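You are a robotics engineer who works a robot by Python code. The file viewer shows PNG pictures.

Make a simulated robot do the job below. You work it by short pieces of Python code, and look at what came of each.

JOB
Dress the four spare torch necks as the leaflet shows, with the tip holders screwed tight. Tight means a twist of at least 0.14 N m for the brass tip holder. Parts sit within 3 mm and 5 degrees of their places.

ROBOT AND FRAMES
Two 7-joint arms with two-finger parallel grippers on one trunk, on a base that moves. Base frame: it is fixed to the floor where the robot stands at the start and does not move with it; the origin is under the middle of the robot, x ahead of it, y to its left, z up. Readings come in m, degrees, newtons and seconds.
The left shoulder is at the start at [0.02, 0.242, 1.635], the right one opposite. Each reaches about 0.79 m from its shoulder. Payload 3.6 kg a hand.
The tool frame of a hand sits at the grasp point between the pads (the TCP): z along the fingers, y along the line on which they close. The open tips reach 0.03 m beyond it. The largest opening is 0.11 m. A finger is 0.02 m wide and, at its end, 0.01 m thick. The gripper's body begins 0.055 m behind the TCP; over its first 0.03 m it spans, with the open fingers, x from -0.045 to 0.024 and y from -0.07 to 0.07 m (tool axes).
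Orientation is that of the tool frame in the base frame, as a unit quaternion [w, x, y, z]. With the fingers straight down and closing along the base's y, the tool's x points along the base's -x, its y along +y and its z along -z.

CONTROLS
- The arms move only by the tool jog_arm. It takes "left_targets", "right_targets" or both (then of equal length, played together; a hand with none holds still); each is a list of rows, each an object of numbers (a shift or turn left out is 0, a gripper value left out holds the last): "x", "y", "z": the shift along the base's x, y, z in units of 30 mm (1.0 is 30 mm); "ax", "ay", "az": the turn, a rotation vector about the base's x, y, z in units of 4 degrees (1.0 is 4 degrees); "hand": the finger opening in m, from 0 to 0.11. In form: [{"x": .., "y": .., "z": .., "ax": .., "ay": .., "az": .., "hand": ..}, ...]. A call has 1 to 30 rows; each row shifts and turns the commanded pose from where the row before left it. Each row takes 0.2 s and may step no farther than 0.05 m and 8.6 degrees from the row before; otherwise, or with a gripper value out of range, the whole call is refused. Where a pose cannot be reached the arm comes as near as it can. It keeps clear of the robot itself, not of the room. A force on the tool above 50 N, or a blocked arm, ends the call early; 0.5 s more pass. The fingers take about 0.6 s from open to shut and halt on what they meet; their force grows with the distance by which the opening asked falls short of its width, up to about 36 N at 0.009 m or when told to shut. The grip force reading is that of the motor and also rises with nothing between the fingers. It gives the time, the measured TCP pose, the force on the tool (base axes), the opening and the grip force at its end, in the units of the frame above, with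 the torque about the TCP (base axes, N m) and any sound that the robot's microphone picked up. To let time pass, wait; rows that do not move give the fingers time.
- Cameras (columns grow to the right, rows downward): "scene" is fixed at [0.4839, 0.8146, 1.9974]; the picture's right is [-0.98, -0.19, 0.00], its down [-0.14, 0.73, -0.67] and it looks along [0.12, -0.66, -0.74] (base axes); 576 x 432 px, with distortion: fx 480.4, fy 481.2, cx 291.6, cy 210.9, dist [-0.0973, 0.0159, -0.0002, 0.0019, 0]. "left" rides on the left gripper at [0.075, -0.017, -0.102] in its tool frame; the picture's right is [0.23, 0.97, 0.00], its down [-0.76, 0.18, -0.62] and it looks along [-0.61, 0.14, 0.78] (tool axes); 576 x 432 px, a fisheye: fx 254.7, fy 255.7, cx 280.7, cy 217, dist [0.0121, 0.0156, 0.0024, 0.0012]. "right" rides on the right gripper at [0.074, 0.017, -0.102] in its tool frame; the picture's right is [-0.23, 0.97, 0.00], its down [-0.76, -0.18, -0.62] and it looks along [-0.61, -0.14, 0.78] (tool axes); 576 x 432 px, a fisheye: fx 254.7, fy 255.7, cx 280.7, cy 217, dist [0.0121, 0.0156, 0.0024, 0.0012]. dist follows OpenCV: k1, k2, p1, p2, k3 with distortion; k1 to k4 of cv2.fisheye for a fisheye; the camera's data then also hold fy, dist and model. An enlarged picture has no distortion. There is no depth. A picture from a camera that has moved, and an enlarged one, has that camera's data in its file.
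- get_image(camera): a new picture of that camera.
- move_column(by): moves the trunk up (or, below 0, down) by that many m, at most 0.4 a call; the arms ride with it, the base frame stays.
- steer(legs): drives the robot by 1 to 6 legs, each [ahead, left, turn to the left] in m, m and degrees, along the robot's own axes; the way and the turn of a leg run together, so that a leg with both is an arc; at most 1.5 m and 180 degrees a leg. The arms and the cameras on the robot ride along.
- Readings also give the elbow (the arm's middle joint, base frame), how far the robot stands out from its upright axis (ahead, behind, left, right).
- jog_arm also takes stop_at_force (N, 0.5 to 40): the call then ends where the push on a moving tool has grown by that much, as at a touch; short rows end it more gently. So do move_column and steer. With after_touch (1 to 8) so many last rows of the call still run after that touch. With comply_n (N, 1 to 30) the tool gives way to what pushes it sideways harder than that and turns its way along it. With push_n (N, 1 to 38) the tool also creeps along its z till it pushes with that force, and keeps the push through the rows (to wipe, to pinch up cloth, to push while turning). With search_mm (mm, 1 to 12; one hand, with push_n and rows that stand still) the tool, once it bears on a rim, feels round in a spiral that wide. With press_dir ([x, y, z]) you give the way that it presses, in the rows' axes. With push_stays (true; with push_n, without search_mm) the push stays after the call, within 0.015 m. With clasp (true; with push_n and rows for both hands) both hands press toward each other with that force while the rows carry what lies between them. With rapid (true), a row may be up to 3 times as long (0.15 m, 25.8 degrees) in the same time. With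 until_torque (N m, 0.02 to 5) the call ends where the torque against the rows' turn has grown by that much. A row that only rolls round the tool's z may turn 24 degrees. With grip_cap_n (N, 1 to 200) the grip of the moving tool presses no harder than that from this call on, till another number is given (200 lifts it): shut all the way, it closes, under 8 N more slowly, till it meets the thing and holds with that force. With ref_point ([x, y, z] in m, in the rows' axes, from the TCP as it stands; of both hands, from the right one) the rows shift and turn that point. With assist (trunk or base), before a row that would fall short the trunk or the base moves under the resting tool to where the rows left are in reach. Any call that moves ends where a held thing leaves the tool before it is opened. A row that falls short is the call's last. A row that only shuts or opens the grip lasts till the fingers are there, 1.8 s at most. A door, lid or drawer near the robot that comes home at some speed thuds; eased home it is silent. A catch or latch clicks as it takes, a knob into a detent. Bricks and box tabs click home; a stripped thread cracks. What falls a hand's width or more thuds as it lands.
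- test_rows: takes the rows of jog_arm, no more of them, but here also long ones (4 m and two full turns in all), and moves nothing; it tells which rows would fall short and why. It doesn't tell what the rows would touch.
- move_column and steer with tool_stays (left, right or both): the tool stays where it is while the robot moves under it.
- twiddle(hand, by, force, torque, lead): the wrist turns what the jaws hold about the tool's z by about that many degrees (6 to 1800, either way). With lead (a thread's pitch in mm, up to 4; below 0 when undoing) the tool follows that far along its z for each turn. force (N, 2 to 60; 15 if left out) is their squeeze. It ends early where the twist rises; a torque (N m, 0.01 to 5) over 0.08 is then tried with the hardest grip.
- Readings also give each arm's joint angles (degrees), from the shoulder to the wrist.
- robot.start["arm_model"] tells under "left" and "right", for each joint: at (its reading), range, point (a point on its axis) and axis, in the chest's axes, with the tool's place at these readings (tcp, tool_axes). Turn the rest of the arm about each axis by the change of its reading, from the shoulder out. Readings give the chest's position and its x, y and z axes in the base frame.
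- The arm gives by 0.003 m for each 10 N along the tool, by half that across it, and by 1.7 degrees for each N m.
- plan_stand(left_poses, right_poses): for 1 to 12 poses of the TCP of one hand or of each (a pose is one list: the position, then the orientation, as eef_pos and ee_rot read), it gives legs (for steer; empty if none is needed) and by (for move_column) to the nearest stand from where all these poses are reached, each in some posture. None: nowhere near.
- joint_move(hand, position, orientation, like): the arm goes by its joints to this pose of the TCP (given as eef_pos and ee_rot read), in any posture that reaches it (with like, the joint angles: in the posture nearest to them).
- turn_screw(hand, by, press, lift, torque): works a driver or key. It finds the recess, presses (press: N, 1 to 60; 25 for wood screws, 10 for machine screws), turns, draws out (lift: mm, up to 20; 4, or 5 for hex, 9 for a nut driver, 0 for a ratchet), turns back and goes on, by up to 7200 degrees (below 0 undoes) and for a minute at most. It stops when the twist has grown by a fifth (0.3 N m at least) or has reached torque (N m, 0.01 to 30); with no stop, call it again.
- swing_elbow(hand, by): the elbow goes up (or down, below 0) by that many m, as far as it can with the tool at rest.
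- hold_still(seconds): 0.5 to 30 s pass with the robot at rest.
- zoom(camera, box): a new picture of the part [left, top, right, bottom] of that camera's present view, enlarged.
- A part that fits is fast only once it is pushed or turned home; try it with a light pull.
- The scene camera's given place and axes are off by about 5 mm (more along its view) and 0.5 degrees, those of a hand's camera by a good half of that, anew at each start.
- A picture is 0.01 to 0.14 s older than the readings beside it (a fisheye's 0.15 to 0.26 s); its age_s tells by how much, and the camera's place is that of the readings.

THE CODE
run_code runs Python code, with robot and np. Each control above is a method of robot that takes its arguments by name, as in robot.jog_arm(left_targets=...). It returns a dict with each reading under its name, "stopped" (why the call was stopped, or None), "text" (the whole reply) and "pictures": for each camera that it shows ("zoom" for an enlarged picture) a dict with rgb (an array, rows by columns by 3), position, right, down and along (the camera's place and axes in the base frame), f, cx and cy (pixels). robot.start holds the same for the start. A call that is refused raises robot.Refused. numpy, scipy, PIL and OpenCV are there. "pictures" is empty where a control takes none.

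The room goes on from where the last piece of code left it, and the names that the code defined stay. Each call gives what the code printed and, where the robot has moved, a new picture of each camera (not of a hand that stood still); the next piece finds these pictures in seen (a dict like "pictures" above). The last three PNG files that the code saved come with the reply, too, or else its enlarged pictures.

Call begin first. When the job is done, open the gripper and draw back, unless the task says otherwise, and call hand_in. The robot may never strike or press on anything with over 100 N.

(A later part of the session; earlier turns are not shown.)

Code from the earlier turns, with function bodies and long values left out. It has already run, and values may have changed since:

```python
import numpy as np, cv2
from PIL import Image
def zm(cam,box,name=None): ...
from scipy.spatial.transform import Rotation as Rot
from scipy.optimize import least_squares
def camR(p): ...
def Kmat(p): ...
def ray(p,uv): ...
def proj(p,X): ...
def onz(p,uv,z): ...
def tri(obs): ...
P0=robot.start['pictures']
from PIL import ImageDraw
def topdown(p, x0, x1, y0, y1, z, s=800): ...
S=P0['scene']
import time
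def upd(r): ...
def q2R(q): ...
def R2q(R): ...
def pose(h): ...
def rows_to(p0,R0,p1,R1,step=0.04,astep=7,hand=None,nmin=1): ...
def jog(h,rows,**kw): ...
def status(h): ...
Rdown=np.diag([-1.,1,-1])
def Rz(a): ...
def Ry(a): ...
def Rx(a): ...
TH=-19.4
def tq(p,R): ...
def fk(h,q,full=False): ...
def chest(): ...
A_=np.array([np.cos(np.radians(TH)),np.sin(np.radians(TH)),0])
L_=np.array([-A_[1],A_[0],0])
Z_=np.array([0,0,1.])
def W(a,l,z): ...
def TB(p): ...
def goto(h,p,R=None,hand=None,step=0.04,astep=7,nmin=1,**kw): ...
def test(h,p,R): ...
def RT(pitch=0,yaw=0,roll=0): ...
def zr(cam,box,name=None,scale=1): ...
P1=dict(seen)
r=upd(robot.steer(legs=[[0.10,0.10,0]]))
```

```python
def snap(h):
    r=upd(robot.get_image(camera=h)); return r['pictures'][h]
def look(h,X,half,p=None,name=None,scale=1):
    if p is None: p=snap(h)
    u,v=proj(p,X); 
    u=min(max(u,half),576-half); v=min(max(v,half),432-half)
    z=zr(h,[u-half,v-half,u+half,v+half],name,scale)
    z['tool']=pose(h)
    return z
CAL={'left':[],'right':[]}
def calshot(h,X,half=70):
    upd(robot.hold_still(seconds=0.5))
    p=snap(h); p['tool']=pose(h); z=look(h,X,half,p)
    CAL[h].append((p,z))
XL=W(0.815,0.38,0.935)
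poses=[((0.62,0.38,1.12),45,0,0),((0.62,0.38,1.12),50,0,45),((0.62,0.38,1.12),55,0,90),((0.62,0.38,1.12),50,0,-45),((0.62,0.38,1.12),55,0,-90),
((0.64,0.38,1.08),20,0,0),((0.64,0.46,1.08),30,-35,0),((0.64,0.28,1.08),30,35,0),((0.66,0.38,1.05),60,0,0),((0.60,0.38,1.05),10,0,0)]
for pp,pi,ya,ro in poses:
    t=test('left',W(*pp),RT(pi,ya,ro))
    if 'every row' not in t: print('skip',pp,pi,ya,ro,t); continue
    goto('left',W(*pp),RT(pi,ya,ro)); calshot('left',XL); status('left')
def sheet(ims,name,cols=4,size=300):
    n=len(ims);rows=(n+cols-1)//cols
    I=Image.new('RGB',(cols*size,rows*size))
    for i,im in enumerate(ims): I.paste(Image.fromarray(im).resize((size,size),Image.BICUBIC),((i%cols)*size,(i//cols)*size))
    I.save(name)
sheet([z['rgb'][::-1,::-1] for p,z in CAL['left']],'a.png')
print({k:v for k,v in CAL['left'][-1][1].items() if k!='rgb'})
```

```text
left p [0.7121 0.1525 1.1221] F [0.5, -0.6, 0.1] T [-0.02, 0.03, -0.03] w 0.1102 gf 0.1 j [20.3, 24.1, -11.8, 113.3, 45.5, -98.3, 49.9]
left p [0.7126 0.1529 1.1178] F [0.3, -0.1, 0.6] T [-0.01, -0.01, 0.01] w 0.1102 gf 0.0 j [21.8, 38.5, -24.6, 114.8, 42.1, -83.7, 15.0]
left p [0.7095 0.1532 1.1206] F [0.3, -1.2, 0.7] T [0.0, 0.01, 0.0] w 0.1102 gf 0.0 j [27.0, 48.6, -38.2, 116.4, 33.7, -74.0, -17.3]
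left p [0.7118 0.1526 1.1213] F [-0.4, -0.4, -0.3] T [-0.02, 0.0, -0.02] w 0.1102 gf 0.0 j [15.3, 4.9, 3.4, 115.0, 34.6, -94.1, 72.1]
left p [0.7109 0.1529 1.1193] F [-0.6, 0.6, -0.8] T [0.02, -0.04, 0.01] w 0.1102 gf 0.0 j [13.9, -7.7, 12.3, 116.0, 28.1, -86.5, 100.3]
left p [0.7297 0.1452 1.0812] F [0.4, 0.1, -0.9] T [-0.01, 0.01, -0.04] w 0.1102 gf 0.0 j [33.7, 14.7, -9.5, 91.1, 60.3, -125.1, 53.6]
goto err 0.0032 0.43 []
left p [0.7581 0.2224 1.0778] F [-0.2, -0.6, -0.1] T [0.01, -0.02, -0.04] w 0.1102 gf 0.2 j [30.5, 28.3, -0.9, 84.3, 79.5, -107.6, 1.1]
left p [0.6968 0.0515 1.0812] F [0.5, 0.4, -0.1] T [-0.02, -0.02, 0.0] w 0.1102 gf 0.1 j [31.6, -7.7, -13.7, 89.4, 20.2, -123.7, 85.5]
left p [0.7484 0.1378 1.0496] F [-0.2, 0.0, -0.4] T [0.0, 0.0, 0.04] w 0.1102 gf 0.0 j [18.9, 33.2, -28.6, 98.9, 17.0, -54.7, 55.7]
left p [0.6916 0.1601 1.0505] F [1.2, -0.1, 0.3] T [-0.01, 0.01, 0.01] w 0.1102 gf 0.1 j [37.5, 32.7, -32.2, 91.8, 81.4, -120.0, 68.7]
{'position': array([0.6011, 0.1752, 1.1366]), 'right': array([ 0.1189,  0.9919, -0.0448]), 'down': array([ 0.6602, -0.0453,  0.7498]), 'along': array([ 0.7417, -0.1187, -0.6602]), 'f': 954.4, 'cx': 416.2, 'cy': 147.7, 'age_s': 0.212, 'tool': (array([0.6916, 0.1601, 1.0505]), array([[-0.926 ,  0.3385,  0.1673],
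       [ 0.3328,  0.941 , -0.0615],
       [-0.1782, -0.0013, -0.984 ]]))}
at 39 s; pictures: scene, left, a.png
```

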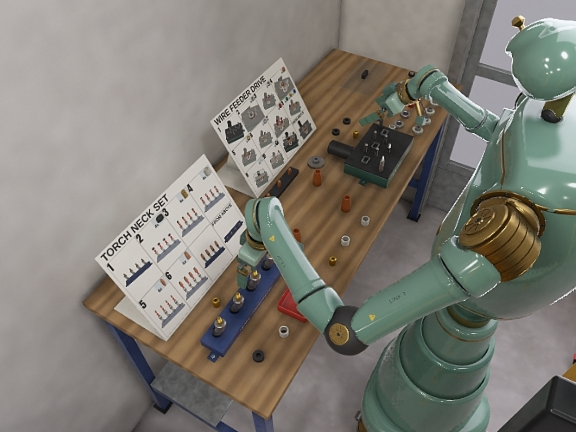

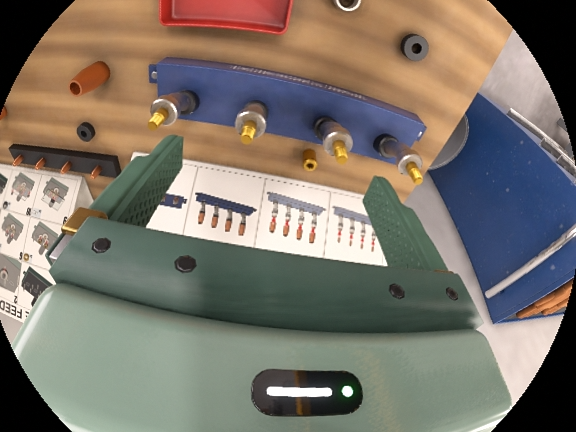

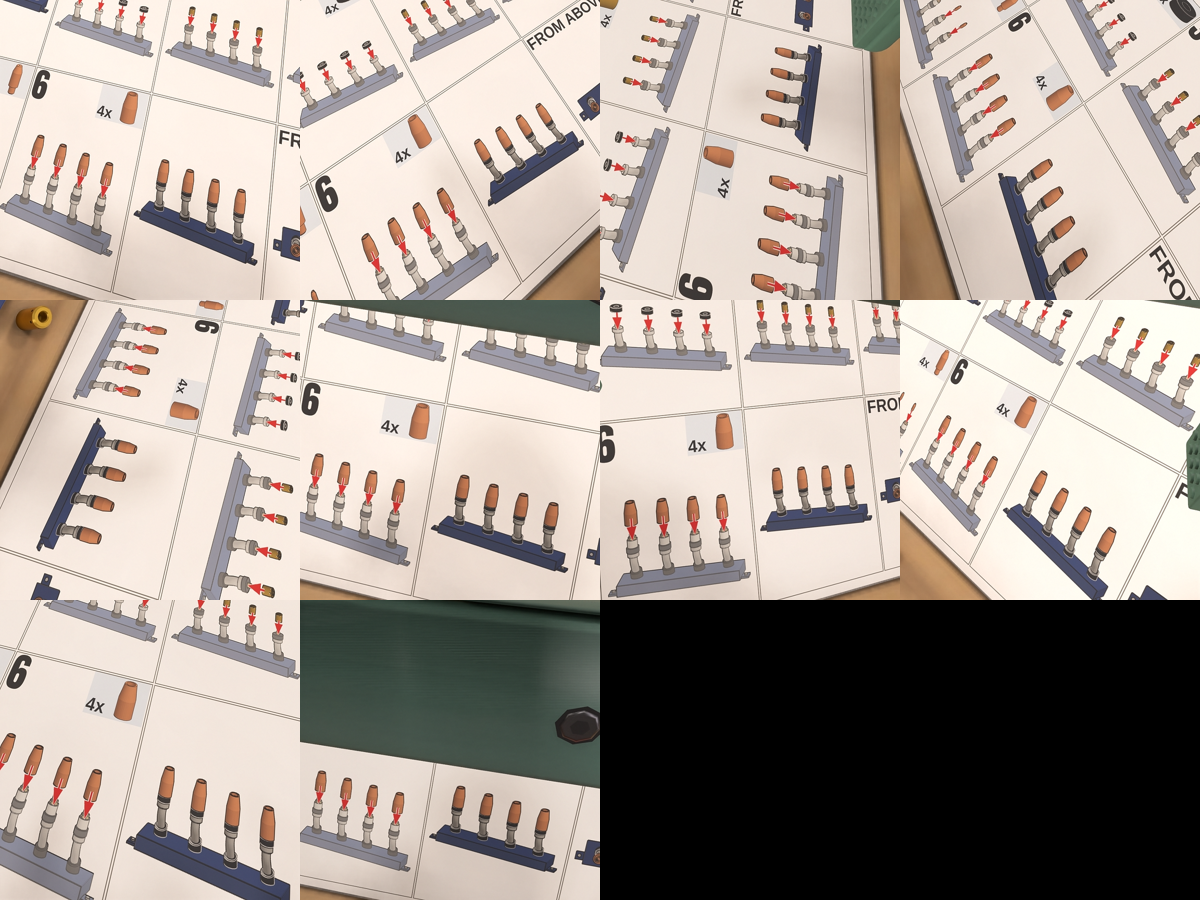

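```python
def rectify(z,o,e1,e2,w,h,s):
    Wd=int(w*s);H=int(h*s)
    xs=(np.arange(Wd)-Wd/2)/s; ys=(np.arange(H)-H/2)/s
    G=o+np.tile(xs,H)[:,None]*e1+np.repeat(ys,Wd)[:,None]*e2
    c=(G-z['position'])@camR(z)
    uv=np.c_[z['f']*c[:,0]/c[:,2]+z['cx'],z['f']*c[:,1]/c[:,2]+z['cy']].reshape(H,Wd,2).astype(np.float32)
    return cv2.remap(z['rgb'],uv[...,0],uv[...,1],cv2.INTER_CUBIC),uv
def tracks_plane(Z,o,e1,e2,w=0.24,h=0.22,s=3000,ref=0):
    rect=[rectify(z,o,e1,e2,w,h,s) for z in Z]
    gs=[cv2.cvtColor(r[0],cv2.COLOR_RGB2GRAY) for r in rect]
    sift=cv2.SIFT_create(3000); kd=[sift.detectAndCompute(g,None) for g in gs]
    mask=cv2.erode((gs[ref]>0).astype(np.uint8),np.ones((41,41)))
    pts=cv2.goodFeaturesToTrack(gs[ref],120,0.03,18,mask=mask).reshape(-1,2)
    obs=[]
    for i in range(len(Z)):
        if i==ref: Hm=np.eye(3)
        else:
            m=cv2.BFMatcher().knnMatch(kd[ref][1],kd[i][1],k=3)
            pr=[(kd[ref][0][a.queryIdx].pt,kd[i][0][a.trainIdx].pt) for mm in m for a in mm[:1] if np.hypot(*np.subtract(kd[ref][0][a.queryIdx].pt,kd[i][0][a.trainIdx].pt))<80 and a.distance<0.85*mm[1].distance]
            if len(pr)<15: print('few',i); continue
            Hm,inl=cv2.findHomography(np.array([a for a,b in pr]),np.array([b for a,b in pr]),cv2.RANSAC,2.0)
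        gw=cv2.warpPerspective(gs[i],Hm,gs[ref].shape[::-1],flags=cv2.INTER_CUBIC|cv2.WARP_INVERSE_MAP)
        a=cv2.GaussianBlur(gs[ref],(0,0),1.2);b=cv2.GaussianBlur(gw,(0,0),1.2);n=0
        for j,(x,y) in enumerate(pts.astype(int)):
            r=14
            if x<r+5 or y<r+5 or x>=a.shape[1]-r-5 or y>=a.shape[0]-r-5: continue
            T=a[y-r:y+r+1,x-r:x+r+1];B=b[y-r-4:y+r+5,x-r-4:x+r+5]
            if B.min()==0: continue
            c=cv2.matchTemplate(B,T,cv2.TM_CCOEFF_NORMED);_,mx,_,(u,v)=cv2.minMaxLoc(c)
            if mx<0.93 or u in(0,8) or v in(0,8): continue
            du=0.5*(c[v,u-1]-c[v,u+1])/(c[v,u-1]-2*mx+c[v,u+1]);dv=0.5*(c[v-1,u]-c[v+1,u])/(c[v-1,u]-2*mx+c[v+1,u])
            q=Hm@np.array([x+u-4+du,y+v-4+dv,1]);q=q[:2]/q[2]
            X=o+(q[0]-a.shape[1]/2)/s*e1+(q[1]-a.shape[0]/2)/s*e2
            obs.append((i,j,proj(Z[i],X)));n+=1
        print(i,n,end='; ')
    X0=np.array([o+(x-gs[0].shape[1]/2)/s*e1+(y-gs[0].shape[0]/2)/s*e2 for x,y in pts])
    return obs,X0,rect
up=W(0.14,0,0.26);up/=np.linalg.norm(up)
Z=[z for p,z in CAL['left']]
obs,X0,rect=tracks_plane(Z,XL,-L_,-up)
from scipy.sparse import lil_matrix
def ba(Z,obs,X0,sp=0.0004,sa=0.001):
    cnt=np.bincount([j for i,j,u in obs],minlength=len(X0)); obs=[o for o in obs if cnt[o[1]]>=3]
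    I=np.array([o[0] for o in obs]);J=np.array([o[1] for o in obs]);U=np.array([o[2] for o in obs]);n=len(Z)
    Rs=np.array([camR(z) for z in Z]);ps=np.array([z['position'] for z in Z]);f=np.array([z['f'] for z in Z]);cc=np.array([[z['cx'],z['cy']] for z in Z])
    def res(x):
        he=x[:6];d=x[6:6+6*n].reshape(n,6);X=x[6+6*n:].reshape(-1,3)
        R=Rot.from_rotvec(d[:,3:]).as_matrix()@Rs; p=ps+d[:,:3]+R@he[:3]; R=R@Rot.from_rotvec(he[3:]).as_matrix()
        c=np.einsum('nji,nj->ni',R[I],X[J]-p[I])
        e=(c[:,:2]/c[:,2:]*f[I,None]+cc[I]-U)/0.4
        return np.r_[e.ravel(),(d[:,:3]/sp).ravel(),(d[:,3:]/sa).ravel(),he[:3]/0.004,he[3:]/0.007,((X-X0)/0.05).ravel()]
    x0=np.r_[np.zeros(6+6*n),X0.ravel()]
    s=least_squares(res,x0,x_scale=1e-3,max_nfev=30)
    e=s.fun[:2*len(I)]*0.4; cov=np.linalg.inv(s.jac.T@s.jac)
    print('\nrms px',e.std(),'he mm',s.x[:3]*1e3,'deg',np.degrees(s.x[3:6]),'sd',np.sqrt(np.diag(cov))[:3]*1e3,np.degrees(np.sqrt(np.diag(cov))[3:6]))
    d=s.x[6:6+6*n].reshape(n,6);print(np.c_[d[:,:3]*1e3,np.degrees(d[:,3:])])
    return s.x[:6],s.x[6+6*n:].reshape(-1,3)[cnt>=3]
he,XX=ba(Z,obs,X0)
sheet([r[0] for r in rect],'a.png')
```

```text
0 119; 1 102; 2 112; 3 100; 4 103; 5 81; 6 113; 7 106; 8 81; 9 59; 
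rms px 0.042773816461471624 he mm [0.6673 4.643  8.7336] deg [-0.0855 -0.0676  0.354 ] sd [0.2725 0.3501 0.6495] [0.0374 0.0512 0.068 ]
[[ 0.0914 -0.005  -0.6645 -0.0106  0.0887  0.0333]
 [ 0.1952  0.517   0.3098  0.0294 -0.0263  0.0405]
 [-0.3464 -0.3608  0.3068 -0.007  -0.0454 -0.0561]
 [-0.8095  0.2435 -0.3146  0.0481  0.095   0.0232]
 [ 0.2379  0.3453  0.3422 -0.0152 -0.037   0.0932]
 [-0.2633  0.3309 -0.4829  0.0288  0.0595  0.0115]
 [-0.1856 -0.2634  1.0662 -0.0605 -0.0644 -0.0969]
 [ 0.5932 -0.3776 -0.1756 -0.0051 -0.037  -0.095 ]
 [ 0.3179 -0.7452 -0.3953 -0.0509  0.0252 -0.0463]
 [ 0.1786  0.2869 -0.0676  0.0015 -0.0009  0.0582]]
at 39 s; pictures: a.png
```

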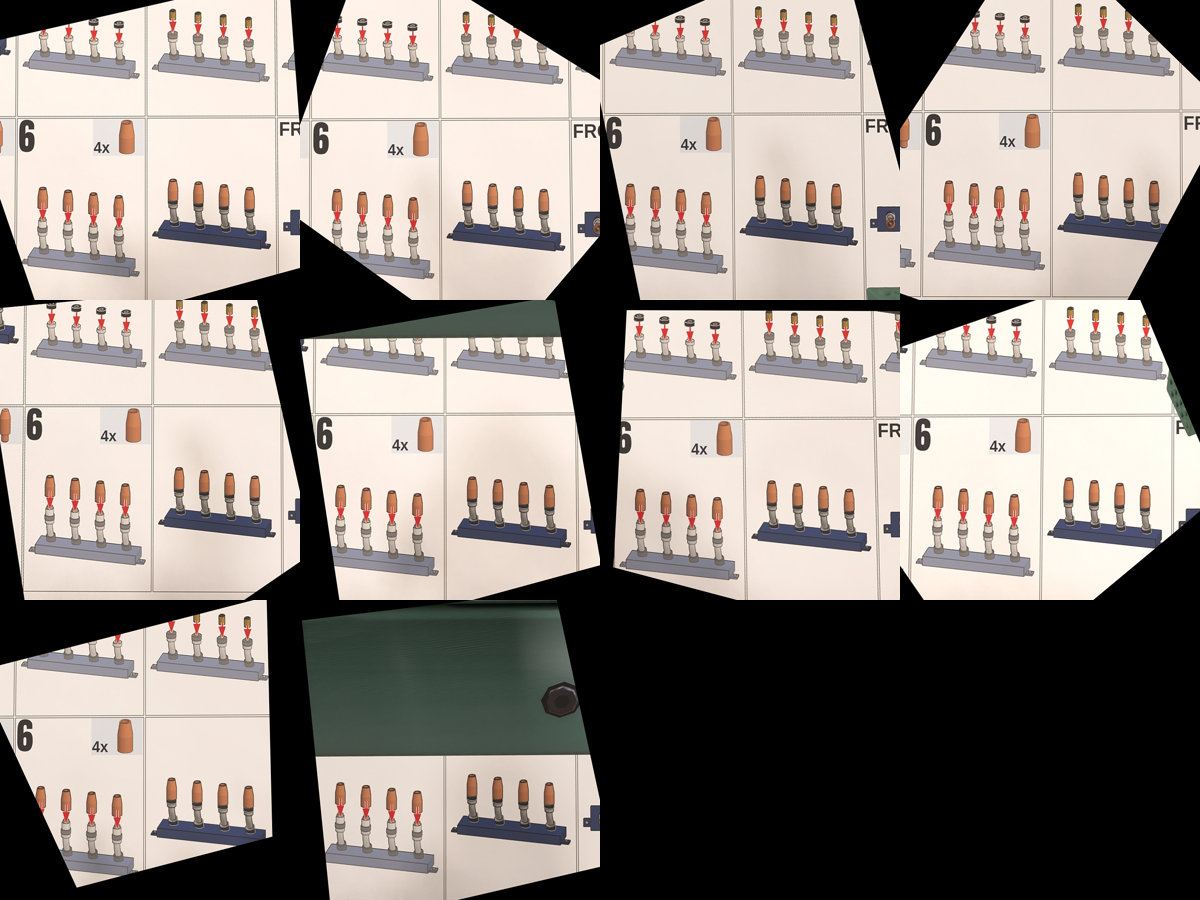

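```python
HE={'left':he.copy(),'right':np.zeros(6)}
XLEAF=XX.copy()
def fix(p,h):
    q=dict(p); raw=p.get('raw',(np.array(p['position']),camR(p))); q['raw']=raw
    q['position']=raw[0]+raw[1]@HE[h][:3]; R=raw[1]@Rot.from_rotvec(HE[h][3:]).as_matrix()
    q['right'],q['down'],q['along']=R.T; q['hand']=h
    return q
MOUNT={}
for h in ('left','right'):
    p=P0[h]; Rt=q2R(robot.start[h+'_ee_rot']); pt=np.array(robot.start[h+'_eef_pos'])
    MOUNT[h]=(Rt.T@(p['position']-pt),Rt.T@camR(p))
    print(MOUNT[h])
ms=[(p['tool'][1].T@(p['position']-p['tool'][0]),p['tool'][1].T@camR(p)) for p,z in CAL['left']]
print(np.array([m[0] for m in ms])); 
MOUNT['left']=(np.mean([m[0] for m in ms],0),Rot.from_matrix([m[1] for m in ms]).mean().as_matrix())
print([np.degrees(Rot.from_matrix(m[1]@MOUNT['left'][1].T).magnitude()).round(3) for m in ms])
def snap(h):
    r=upd(robot.get_image(camera=h)); p=fix(r['pictures'][h],h); p['tool']=pose(h); return p
def look(h,X,half,p=None,name=None,scale=1):
    if p is None: p=snap(h)
    u,v=proj(p,X); 
    u=min(max(u,half),576-half); v=min(max(v,half),432-half)
    z=fix(zr(h,[u-half,v-half,u+half,v+half],name,scale),h)
    z['tool']=pose(h)
    return z
PP=[fix(p,'left') for p,z in CAL['left']]
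p=PP[-1]
NK=[W(0.635,l,0.94) for l in (0.497,0.414,0.331,0.248)]
ims=[]
for n in NK: ims.append(look('left',n,40)['rgb'][::-1,::-1])
sheet(ims,'a.png',2,500)
```

```text
(array([ 0.0744, -0.0188, -0.1005]), array([[ 0.2267, -0.7625, -0.606 ],
       [ 0.974 ,  0.1779,  0.1405],
       [ 0.0007, -0.6221,  0.7829]]))
(array([ 0.0749,  0.0166, -0.1016]), array([[-0.2287, -0.7619, -0.606 ],
       [ 0.9735, -0.179 , -0.1423],
       [-0.0001, -0.6225,  0.7826]]))
[[ 0.0738 -0.0165 -0.1011]
 [ 0.0743 -0.0186 -0.1024]
 [ 0.0747 -0.017  -0.1007]
 [ 0.0737 -0.0169 -0.1009]
 [ 0.075  -0.0166 -0.1013]
 [ 0.0734 -0.0166 -0.101 ]
 [ 0.0755 -0.0177 -0.1014]
 [ 0.0747 -0.0174 -0.1029]
 [ 0.074  -0.0152 -0.1026]
 [ 0.0735 -0.0165 -0.1008]]
[np.float64(0.103), np.float64(0.118), np.float64(0.147), np.float64(0.184), np.float64(0.14), np.float64(0.032), np.float64(0.173), np.float64(0.141), np.float64(0.11), np.float64(0.149)]
at 39 s; pictures: a.png
```

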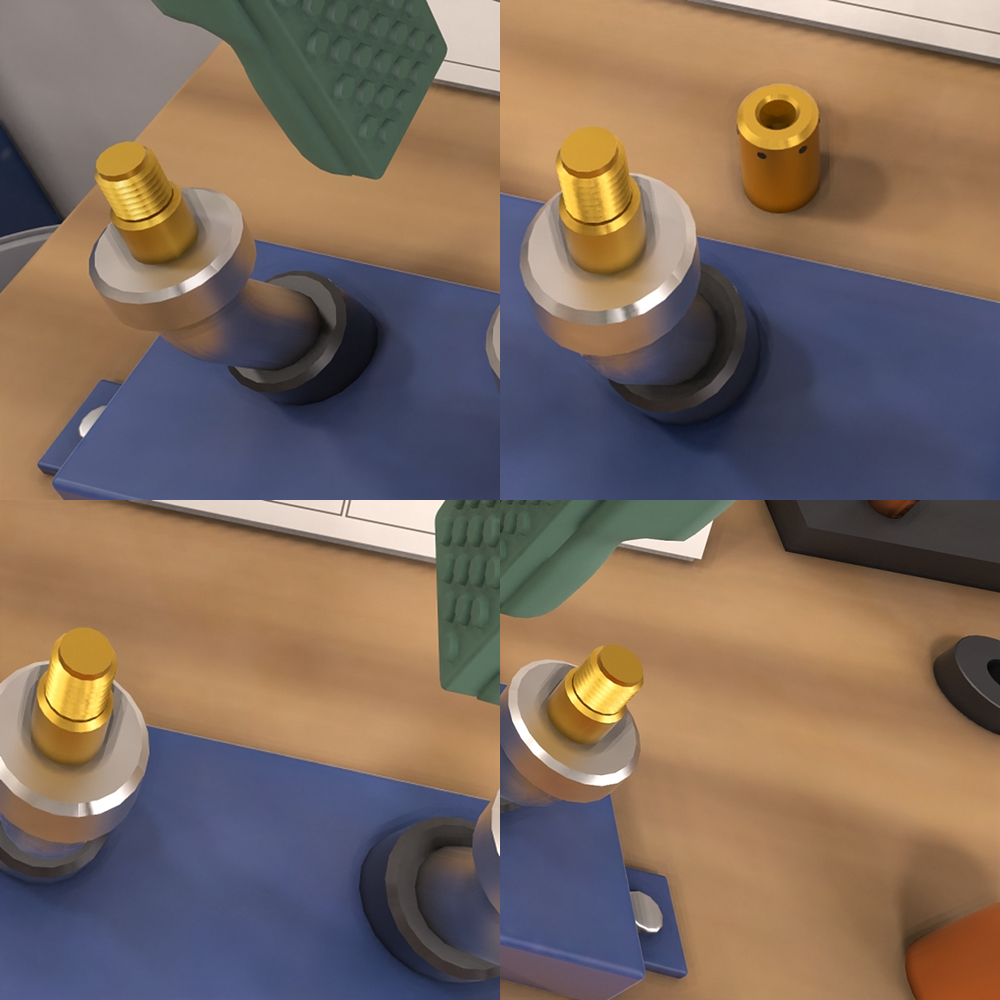

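```python
pa=PP[-1];pb=fix(P1['left'],'left')
NK=[]
for a,b in zip([(416.5,177.5),(341.5,157),(246.5,137),(154,124.5)],[(436,113),(391,92),(332,75),(268,60)]):
    X,e=tri([(pa,a),(pb,b)]);print(TB(X),e);NK.append(X)
NV=[]
def neckshots():
    upd(robot.hold_still(seconds=0.5))
    p=snap('left'); zs=[]
    for X in NK:
        X=X-np.array([0,0,0.015])
        u,v=proj(p,X)
        zs.append(look('left',X,40,p) if (30<u<546 and 30<v<230) else None)
    NV.append((p,zs))
neckshots()
for pp,pi,ya,ro in [((0.60,0.46,1.03),20,0,0),((0.60,0.30,1.03),20,0,0),((0.57,0.38,1.00),45,0,0),((0.62,0.38,1.04),5,0,80),((0.62,0.38,1.04),5,0,-80)]:
    t=test('left',W(*pp),RT(pi,ya,ro))
    if 'every row' not in t: print('skip',pp,pi,ya,ro,t); continue
    goto('left',W(*pp),RT(pi,ya,ro)); neckshots()
sheet([(z['rgb'][::-1,::-1] if z else np.zeros((10,10,3),np.uint8)) for p,zs in NV for z in zs],'a.png',4,260)
```

```text
[0.6252 0.5133 0.9619] [0.0008 0.0008]
[0.6288 0.4386 0.9559] [0.0013 0.0013]
[0.6261 0.3563 0.9621] [0.0002 0.0002]
[0.6278 0.2776 0.9612] [0.0003 0.0003]
goto err 0.0030 0.29 []
goto err 0.0045 0.31 []
goto err 0.0036 0.42 []
goto err 0.0030 0.23 []
at 54 s; pictures: scene, left, a.png
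```

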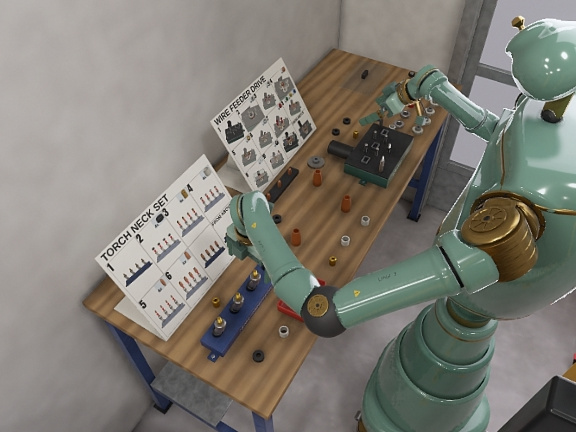

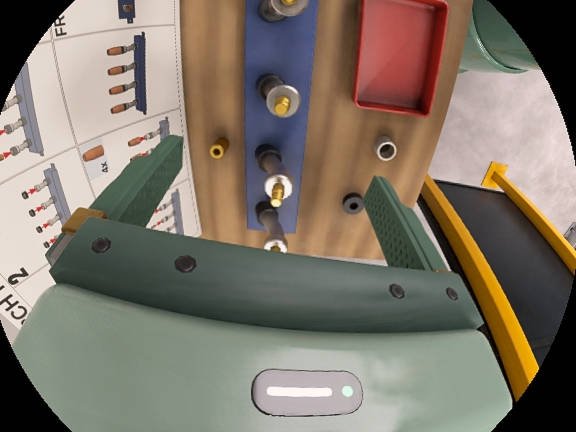

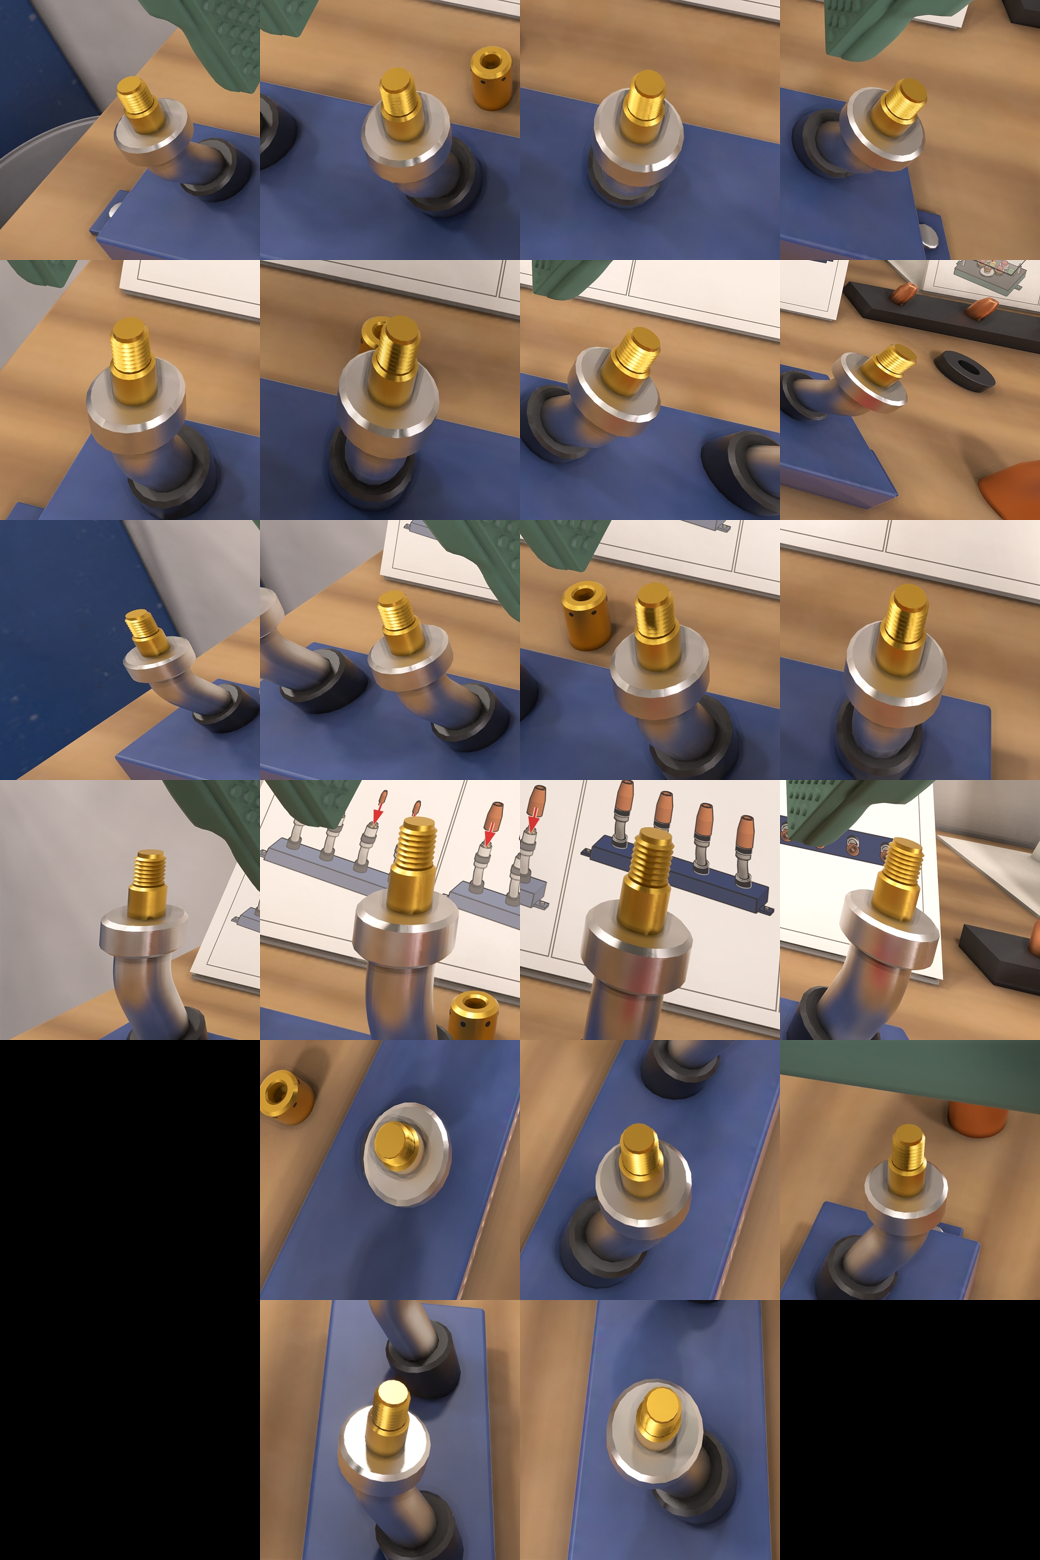

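```python
from matplotlib.path import Path as MPath
```

```text
Traceback (most recent call last):
  File "code16", line 2, in <module>
    from matplotlib.path import Path as MPath
ModuleNotFoundError: No module named 'matplotlib'
at 54 s; pictures: none, as the robot has not moved
```

```python
from scipy.ndimage import map_coordinates
def pin(z,X):
    c=(np.asarray(X)-z['position'])@camR(z)
    return np.stack([z['f']*c[...,0]/c[...,2]+z['cx'],z['f']*c[...,1]/c[...,2]+z['cy']],-1)
def basis(ax):
    ax=ax/np.linalg.norm(ax); e1=np.cross(ax,[0.3,0.9,0.1]) ; e1/=np.linalg.norm(e1); return e1,np.cross(ax,e1),ax
def inpoly(poly,r,h):
    ins=np.zeros(r.shape,bool);n=len(poly)
    for i in range(n):
        r1,h1=poly[i];r2,h2=poly[(i+1)%n]
        if h1==h2: continue
        ins^=((h1>h)!=(h2>h))&(r<(r2-r1)*(h-h1)/(h2-h1)+r1)
    return ins
# model: dict(prof=[(r,h) mm...], circ=[vertex idx], sil=[segment idx]); sample = (kind,idx,param)
def sample_pts(z,o,ax,prof,smp):
    e1,e2,e3=basis(ax);prof=np.asarray(prof)*1e-3
    k,i,t=smp[:,0].astype(int),smp[:,1].astype(int),smp[:,2]
    c=z['position']-o;cl=np.array([c@e1,c@e2,c@e3]);rho=np.hypot(cl[0],cl[1]);ph=np.arctan2(cl[1],cl[0])
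    i2=np.minimum(i+1,len(prof)-1);d=prof[i2]-prof[i]
    rh=np.where((k==0)[:,None],prof[i],prof[i]+d*t[:,None])
    with np.errstate(all='ignore'):
        sl=d[:,0]/d[:,1]; cs=(rh[:,0]+sl*(cl[2]-rh[:,1]))/rho
        th=np.where(k==0,t,ph+k*np.arccos(np.clip(cs,-1,1)))
    ok=(k==0)|(np.abs(cs)<1)
    er=np.cos(th)[:,None]*e1+np.sin(th)[:,None]*e2
    X=o+rh[:,:1]*er+rh[:,1:]*e3
    T=np.where((k==0)[:,None],np.cross(e3,er),d[:,:1]*er+d[:,1:]*e3)
    with np.errstate(all='ignore'): T=T/np.linalg.norm(T,axis=1)[:,None]
    return X,T,ok
def samples(z,o,ax,M,occ=None):
    prof=np.array(M['prof'],float);s=[]
    for i in M['circ']:
        n=int(max(24,prof[i,0]*2*np.pi/1.0)); s+=[(0,i,t) for t in np.arange(n)*2*np.pi/n]
    for i in M.get('sil',[]):
        n=int(max(3,np.linalg.norm(prof[i+1]-prof[i])/0.8)); s+=[(k,i,t) for k in(-1,1) for t in (np.arange(n)+.5)/n]
    s=np.array(s,float);X,T,ok=sample_pts(z,o,ax,prof,s);s=s[ok];X=X[ok];T=T[ok]
    d=z['position']-X;d/=np.linalg.norm(d,axis=1)[:,None]
    Y=X[:,None,:]+d[:,None,:]*np.r_[np.arange(0.6,8,0.5),np.arange(8,70,1.5)][None,:,None]*1e-3-o
    e3=ax/np.linalg.norm(ax);h=Y@e3;r=np.sqrt(np.maximum((Y**2).sum(-1)-h**2,0))
    vis=~(inpoly(prof,r*1e3+0.03,h*1e3)&inpoly(prof,np.maximum(r*1e3-0.03,1e-6),h*1e3)).any(1)
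    if occ is not None: vis&=~occ(z,X)
    uv=pin(z,X);H,Wd=z['rgb'].shape[:2];vis&=(uv[:,0]>6)&(uv[:,0]<Wd-6)&(uv[:,1]>6)&(uv[:,1]<H-6)
    return s[vis],X[vis],T[vis]
def edges(z,X,T,rng):
    if '_f' not in z: z['_f']=cv2.GaussianBlur(np.sqrt(z['rgb'].astype(np.float32)+8)*16,(0,0),1.0)
    uv=pin(z,X);t=pin(z,X+T*1e-4)-uv;t/=np.linalg.norm(t,axis=1)[:,None]+1e-12;n=np.c_[-t[:,1],t[:,0]]
    ss=np.arange(-rng-1,rng+1.01,0.5);g=0
    for dt in(-2,0,2):
        P=uv[:,None,:]+n[:,None,:]*ss[None,:,None]+dt*t[:,None,:]
        g=g+np.stack([map_coordinates(z['_f'][...,c],[P[...,1],P[...,0]],order=1,mode='nearest') for c in range(3)],-1)/3
    G=np.linalg.norm(g[:,2:]-g[:,:-2],axis=-1);s2=ss[1:-1]
    pk=np.zeros_like(G);pk[:,1:-1]=(G[:,1:-1]>=G[:,2:])&(G[:,1:-1]>=G[:,:-2])
    sc=pk*np.minimum(G,12)*np.exp(-0.5*(s2/(0.7*rng))**2);j=np.clip(sc.argmax(1),1,G.shape[1]-2);a=np.arange(len(j))
    den=G[a,j-1]-2*G[a,j]+G[a,j+1];off=s2[j]+0.25*(G[a,j-1]-G[a,j+1])/np.where(np.abs(den)<1e-6,-1e-6,den)
    w=np.clip((G[a,j]-1.2)/5,0,1)*(sc.max(1)>0)
    return uv+n*np.clip(off,-rng,rng)[:,None],n,w
def overlay(z,items,rot=True):
    I=Image.fromarray(z['rgb']);d=ImageDraw.Draw(I)
    for it in items:
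        o,ax,M=it[:3]
        s,X,T=samples(z,o,ax,M,it[3] if len(it)>3 else None)
        for u,v in pin(z,X): d.ellipse([u-1,v-1,u+1,v+1],fill=(0,255,255))
    a=np.array(I);return a[::-1,::-1] if rot else a
def fitrev(items,x0,build,prior,rngs=(14,10,7,5,3,3),occ=None,verbose=False):
    # items: list of pictures; build(x,k)->(o,ax,M) for picture k ; prior(x)-> residuals
    x=np.array(x0,float)
    for rng in rngs:
        D=[]
        for k,z in enumerate(items):
            o,ax,M=build(x,k);s,X,T=samples(z,o,ax,M,occ)
            if len(s)==0: continue
            e,n,w=edges(z,X,T,rng);D.append((k,s,e,n,w))
        c=max(0.7,rng/4)
        def raw(x):
            out=[]
            for k,s,e,n,w in D:
                o,ax,M=build(x,k);X,T,ok=sample_pts(items[k],o,ax,M['prof'],s);out.append(((pin(items[k],X)-e)*n).sum(1))
            return np.concatenate(out)
        ww=np.concatenate([d[4] for d in D])
        def res(x):
            r=raw(x);return np.r_[np.sign(r)*np.sqrt(ww*np.log1p((r/c)**2))*0.7,prior(x)]
        sol=least_squares(res,x,max_nfev=12,diff_step=None,x_scale='jac');x=sol.x
    r=raw(x);good=(np.abs(r)<1.2)&(ww>0.2)
    return x,dict(inl=round(float(good.mean()),2),rms=round(float(r[good].std()),2),n=len(r))
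def neckM(v):
    r0,r1,r2,r3,r4,h2,h3,h4,c1,c2=v
    return dict(prof=[(0,0),(r0,0),(r1,-1),(r1,-h2+0.5),(r2-0.7,-h2+0.5),(r2,-h2-c1),(r2,-h3),(r3,-h3),(r4,-h3-c2),(r4,-h4),(0,-h4)],circ=[1,6,7,8,9],sil=[2,5,8])
v0=[3.9,5,6,12.8,14,12,24,34,0.3,1.2]
NK[1]=(NK[0]+NK[2])/2
sheet([(overlay(z,[(NK[i],Z_,neckM(v0))]) if z else np.zeros((10,10,3),np.uint8)) for p,zs in [NV[1],NV[3],NV[4]] for i,z in enumerate(zs)],'a.png',4,380)
```

```text
at 54 s; pictures: a.png
```

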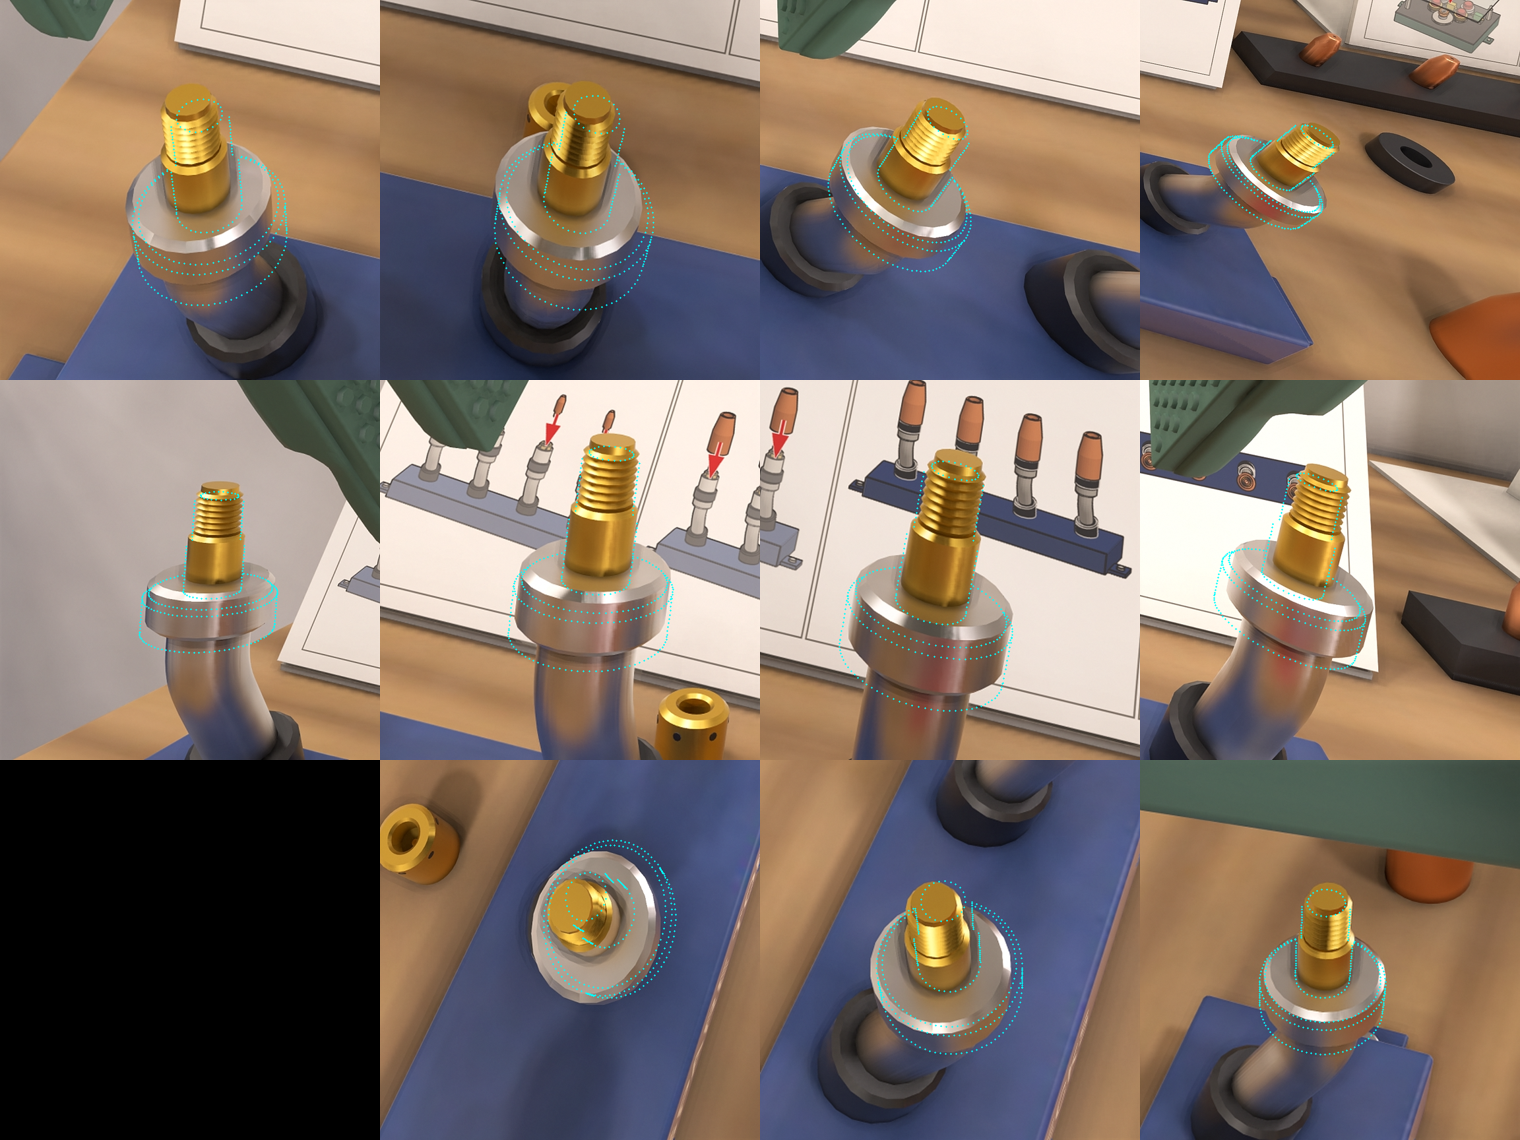

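```python
marks={(1,0):(190,101),(1,1):(585,100),(1,2):(945,115),(1,3):(1321,135),(3,0):(220,487),(3,1):(612,441),(3,2):(959,460),(3,3):(1324,472),(4,1):(570,901),(4,2):(936,900),(4,3):(1328,896)}
def unmark(z,uv,size): 
    H,Wd=z['rgb'].shape[:2]; return np.array([Wd-1-(uv[0]%size+.5)*Wd/size+.5,H-1-(uv[1]%size+.5)*H/size+.5])
for i in range(4):
    X,e=tri([(NV[a][1][i],unmark(NV[a][1][i],uv,380)) for (a,b),uv in marks.items() if b==i]);print(TB(X),e);NK[i]=X
pics=[(a,i,z) for a,(p,zs) in enumerate(NV) for i,z in enumerate(zs) if z]
nv=len(NV)
def build(x,k):
    a,i,z=pics[k];return NK[i]+1e-3*(x[10+3*i:13+3*i]+x[30+3*a:33+3*a]),Z_+x[22+2*i]*A_*0.01+x[23+2*i]*L_*0.01,neckM(x[:10])
x0=np.r_[v0,np.zeros(20+3*nv)]
t=time.time()
x,info=fitrev([p[2] for p in pics],x0,build,lambda x:np.r_[(x[:10]-v0)/1.0,x[10:22]/3,x[22:30]/5,x[30:]/0.5],rngs=(10,7,5,3,3))
print(time.time()-t,info,x[:10],x[10:22].reshape(4,3),np.degrees(x[22:30].reshape(4,2)*0.01),x[30:].reshape(-1,3),sep='\n')
for i in range(4): print(TB(NK[i]+1e-3*x[10+3*i:13+3*i]))
sheet([overlay(z,[build(x,k)]) for k,(a,i,z) in enumerate(pics) if a in(1,3,4,5)],'a.png',4,380)
```

```text
[0.6271 0.5154 0.9631] [0.0004 0.0004]
[0.6278 0.4365 0.963 ] [0.0006 0.0008 0.0002]
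[0.6271 0.3565 0.9632] [0.0002 0.0009 0.0006]
[0.6272 0.2774 0.9633] [0.0006 0.0008 0.0003]
28.152815103530884
{'inl': 0.88, 'rms': 0.42, 'n': 6460}
[ 3.9238  4.8666  5.8938 13.389  13.3845 11.9951 24.8472 33.9296  0.2975  0.0035]
[[ 0.6653  0.6735 -0.0092]
 [-0.2329  0.1178  0.2267]
 [ 0.5923  0.1797  0.0586]
 [ 0.2234 -0.284   0.0689]]
[[ 0.004   0.0607]
 [-0.0672  0.077 ]
 [-0.005   0.026 ]
 [-0.0936  0.0613]]
[[ 0.2322 -0.2287  0.4017]
 [-0.1851  0.084  -0.0057]
 [ 0.1846  0.9097 -0.6052]
 [-0.3032 -0.9587  0.6122]
 [ 0.0053  1.0465  0.4559]
 [ 0.1013 -0.8338 -0.8496]]
[0.6275 0.5163 0.9631]
[0.6275 0.4366 0.9632]
[0.6276 0.3569 0.9632]
[0.6275 0.2772 0.9634]
at 54 s; pictures: a.png
```

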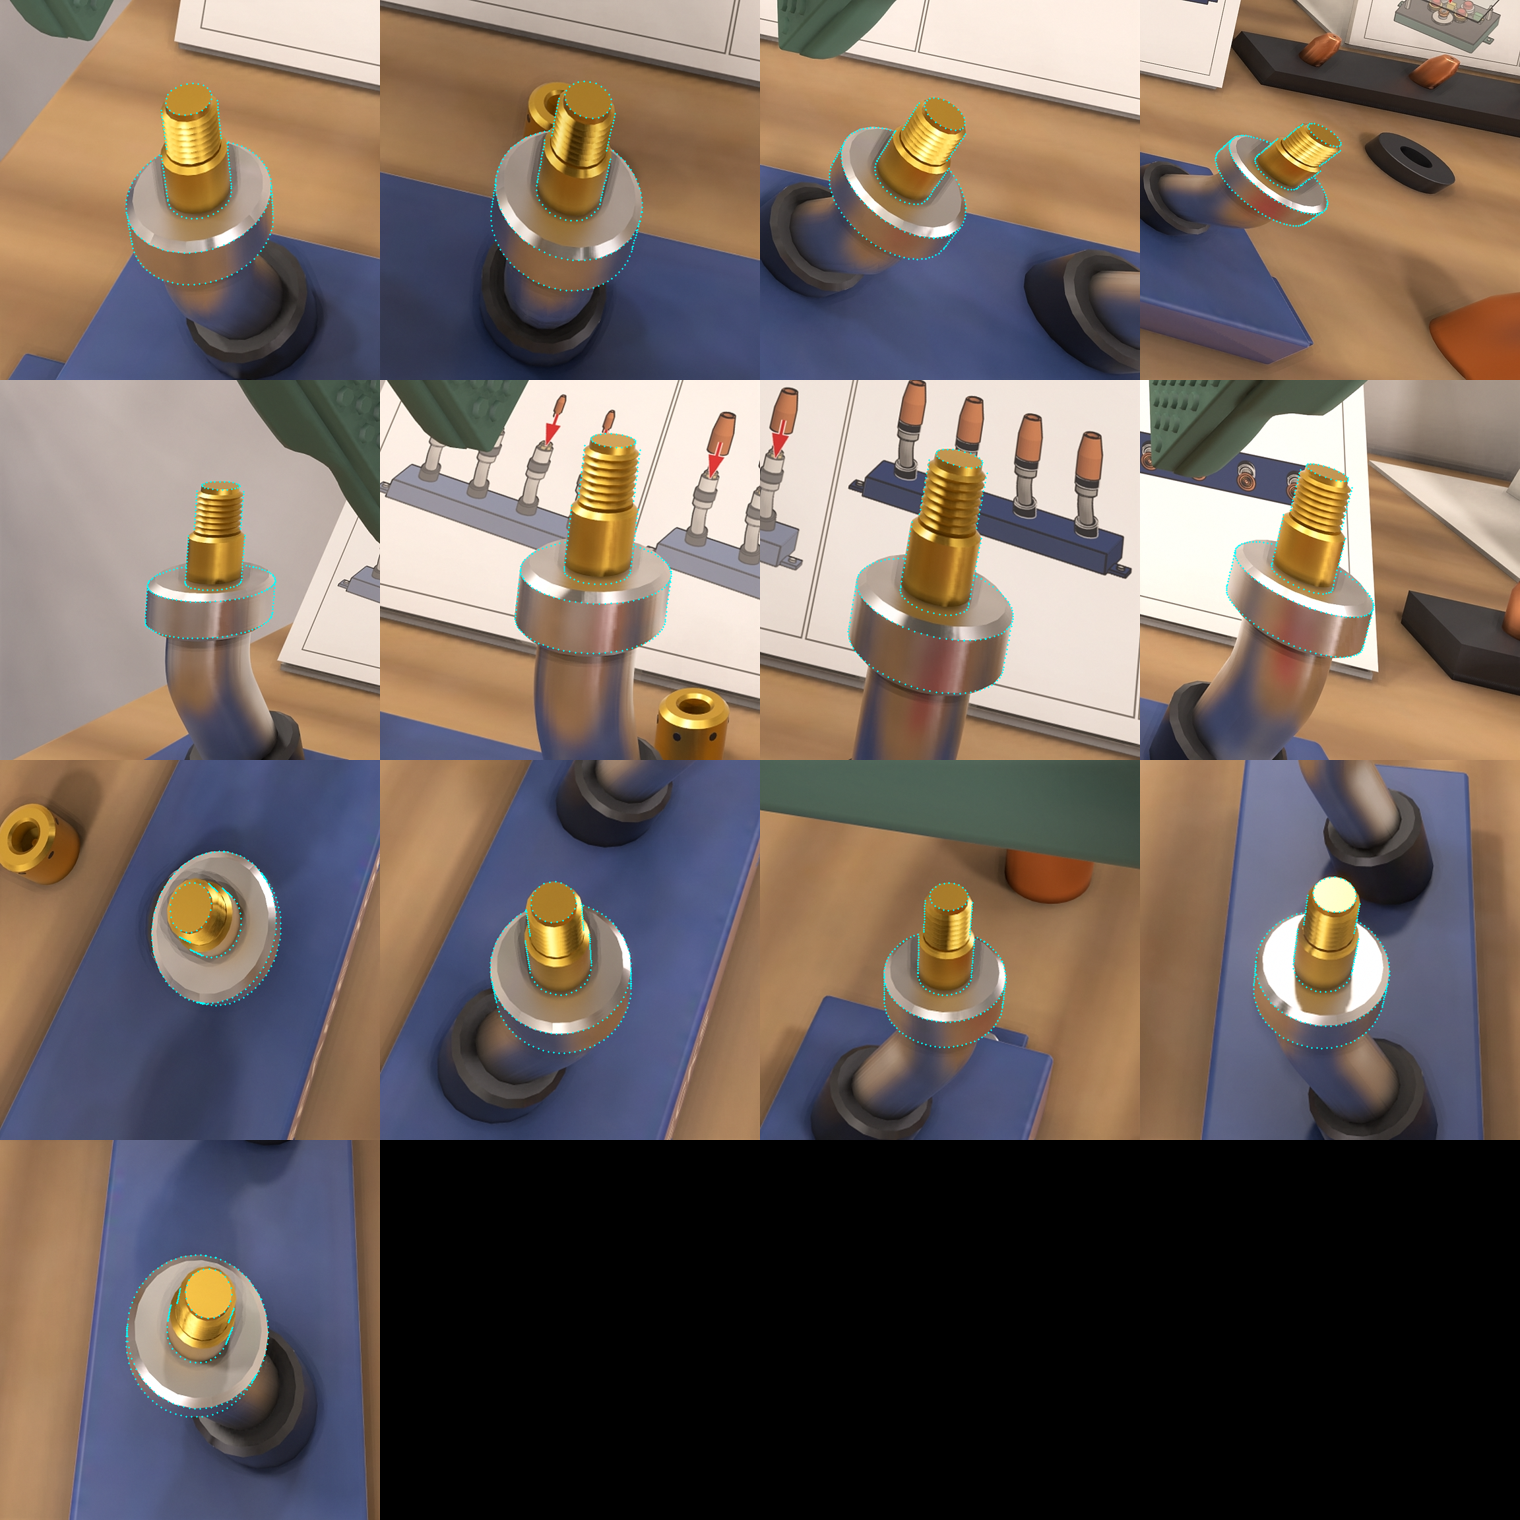

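```python
NK=[NK[i]+1e-3*x[10+3*i:13+3*i] for i in range(4)]
PARTS=dict(ring1=W(0.526,0.515,0.85),w1=W(0.503,0.423,0.85),h2=W(0.497,0.157,0.85),w2=W(0.498,0.066,0.85),w3=W(0.479,-0.037,0.85),n1=W(0.625,0.143,0.86),n2=W(0.557,-0.06,0.86),ring2=W(0.727,0.09,0.85),h1=W(0.715,0.44,0.85))
PV={k:[] for k in PARTS}
def partshots(names,h='left',half=36):
    upd(robot.hold_still(seconds=0.5))
    p=snap(h)
    for n in names:
        u,v=proj(p,PARTS[n])
        if 30<u<546 and 20<v<235: PV.setdefault(n,[]).append(look(h,PARTS[n],half,p))
    return p
goto('left',W(0.52,0.46,1.04),RT(5))
for pp,pi,ya,ro in [((0.52,0.46,0.95),5,0,0),((0.47,0.47,0.94),25,0,0),((0.50,0.46,0.95),0,0,70)]:
    goto('left',W(*pp),RT(pi,ya,ro)); partshots(['ring1','w1'])
goto('left',W(0.52,0.46,1.02),RT(5))
goto('left',W(0.52,0.13,1.02),RT(5))
for pp,pi,ya,ro in [((0.52,0.13,0.96),5,0,0),((0.50,0.13,0.95),30,0,0),((0.56,0.15,0.97),0,0,70)]:
    goto('left',W(*pp),RT(pi,ya,ro)); partshots(['h2','w2','n1'])
sheet([z['rgb'][::-1,::-1] for k in PV for z in PV[k]],'a.png',5,300)
print({k:len(v) for k,v in PV.items()})
```

```text
goto err 0.0040 0.20 []
{'ring1': 3, 'w1': 3, 'h2': 3, 'w2': 3, 'w3': 0, 'n1': 3, 'n2': 0, 'ring2': 0, 'h1': 0}
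at 74 s; pictures: scene, left, a.png
```

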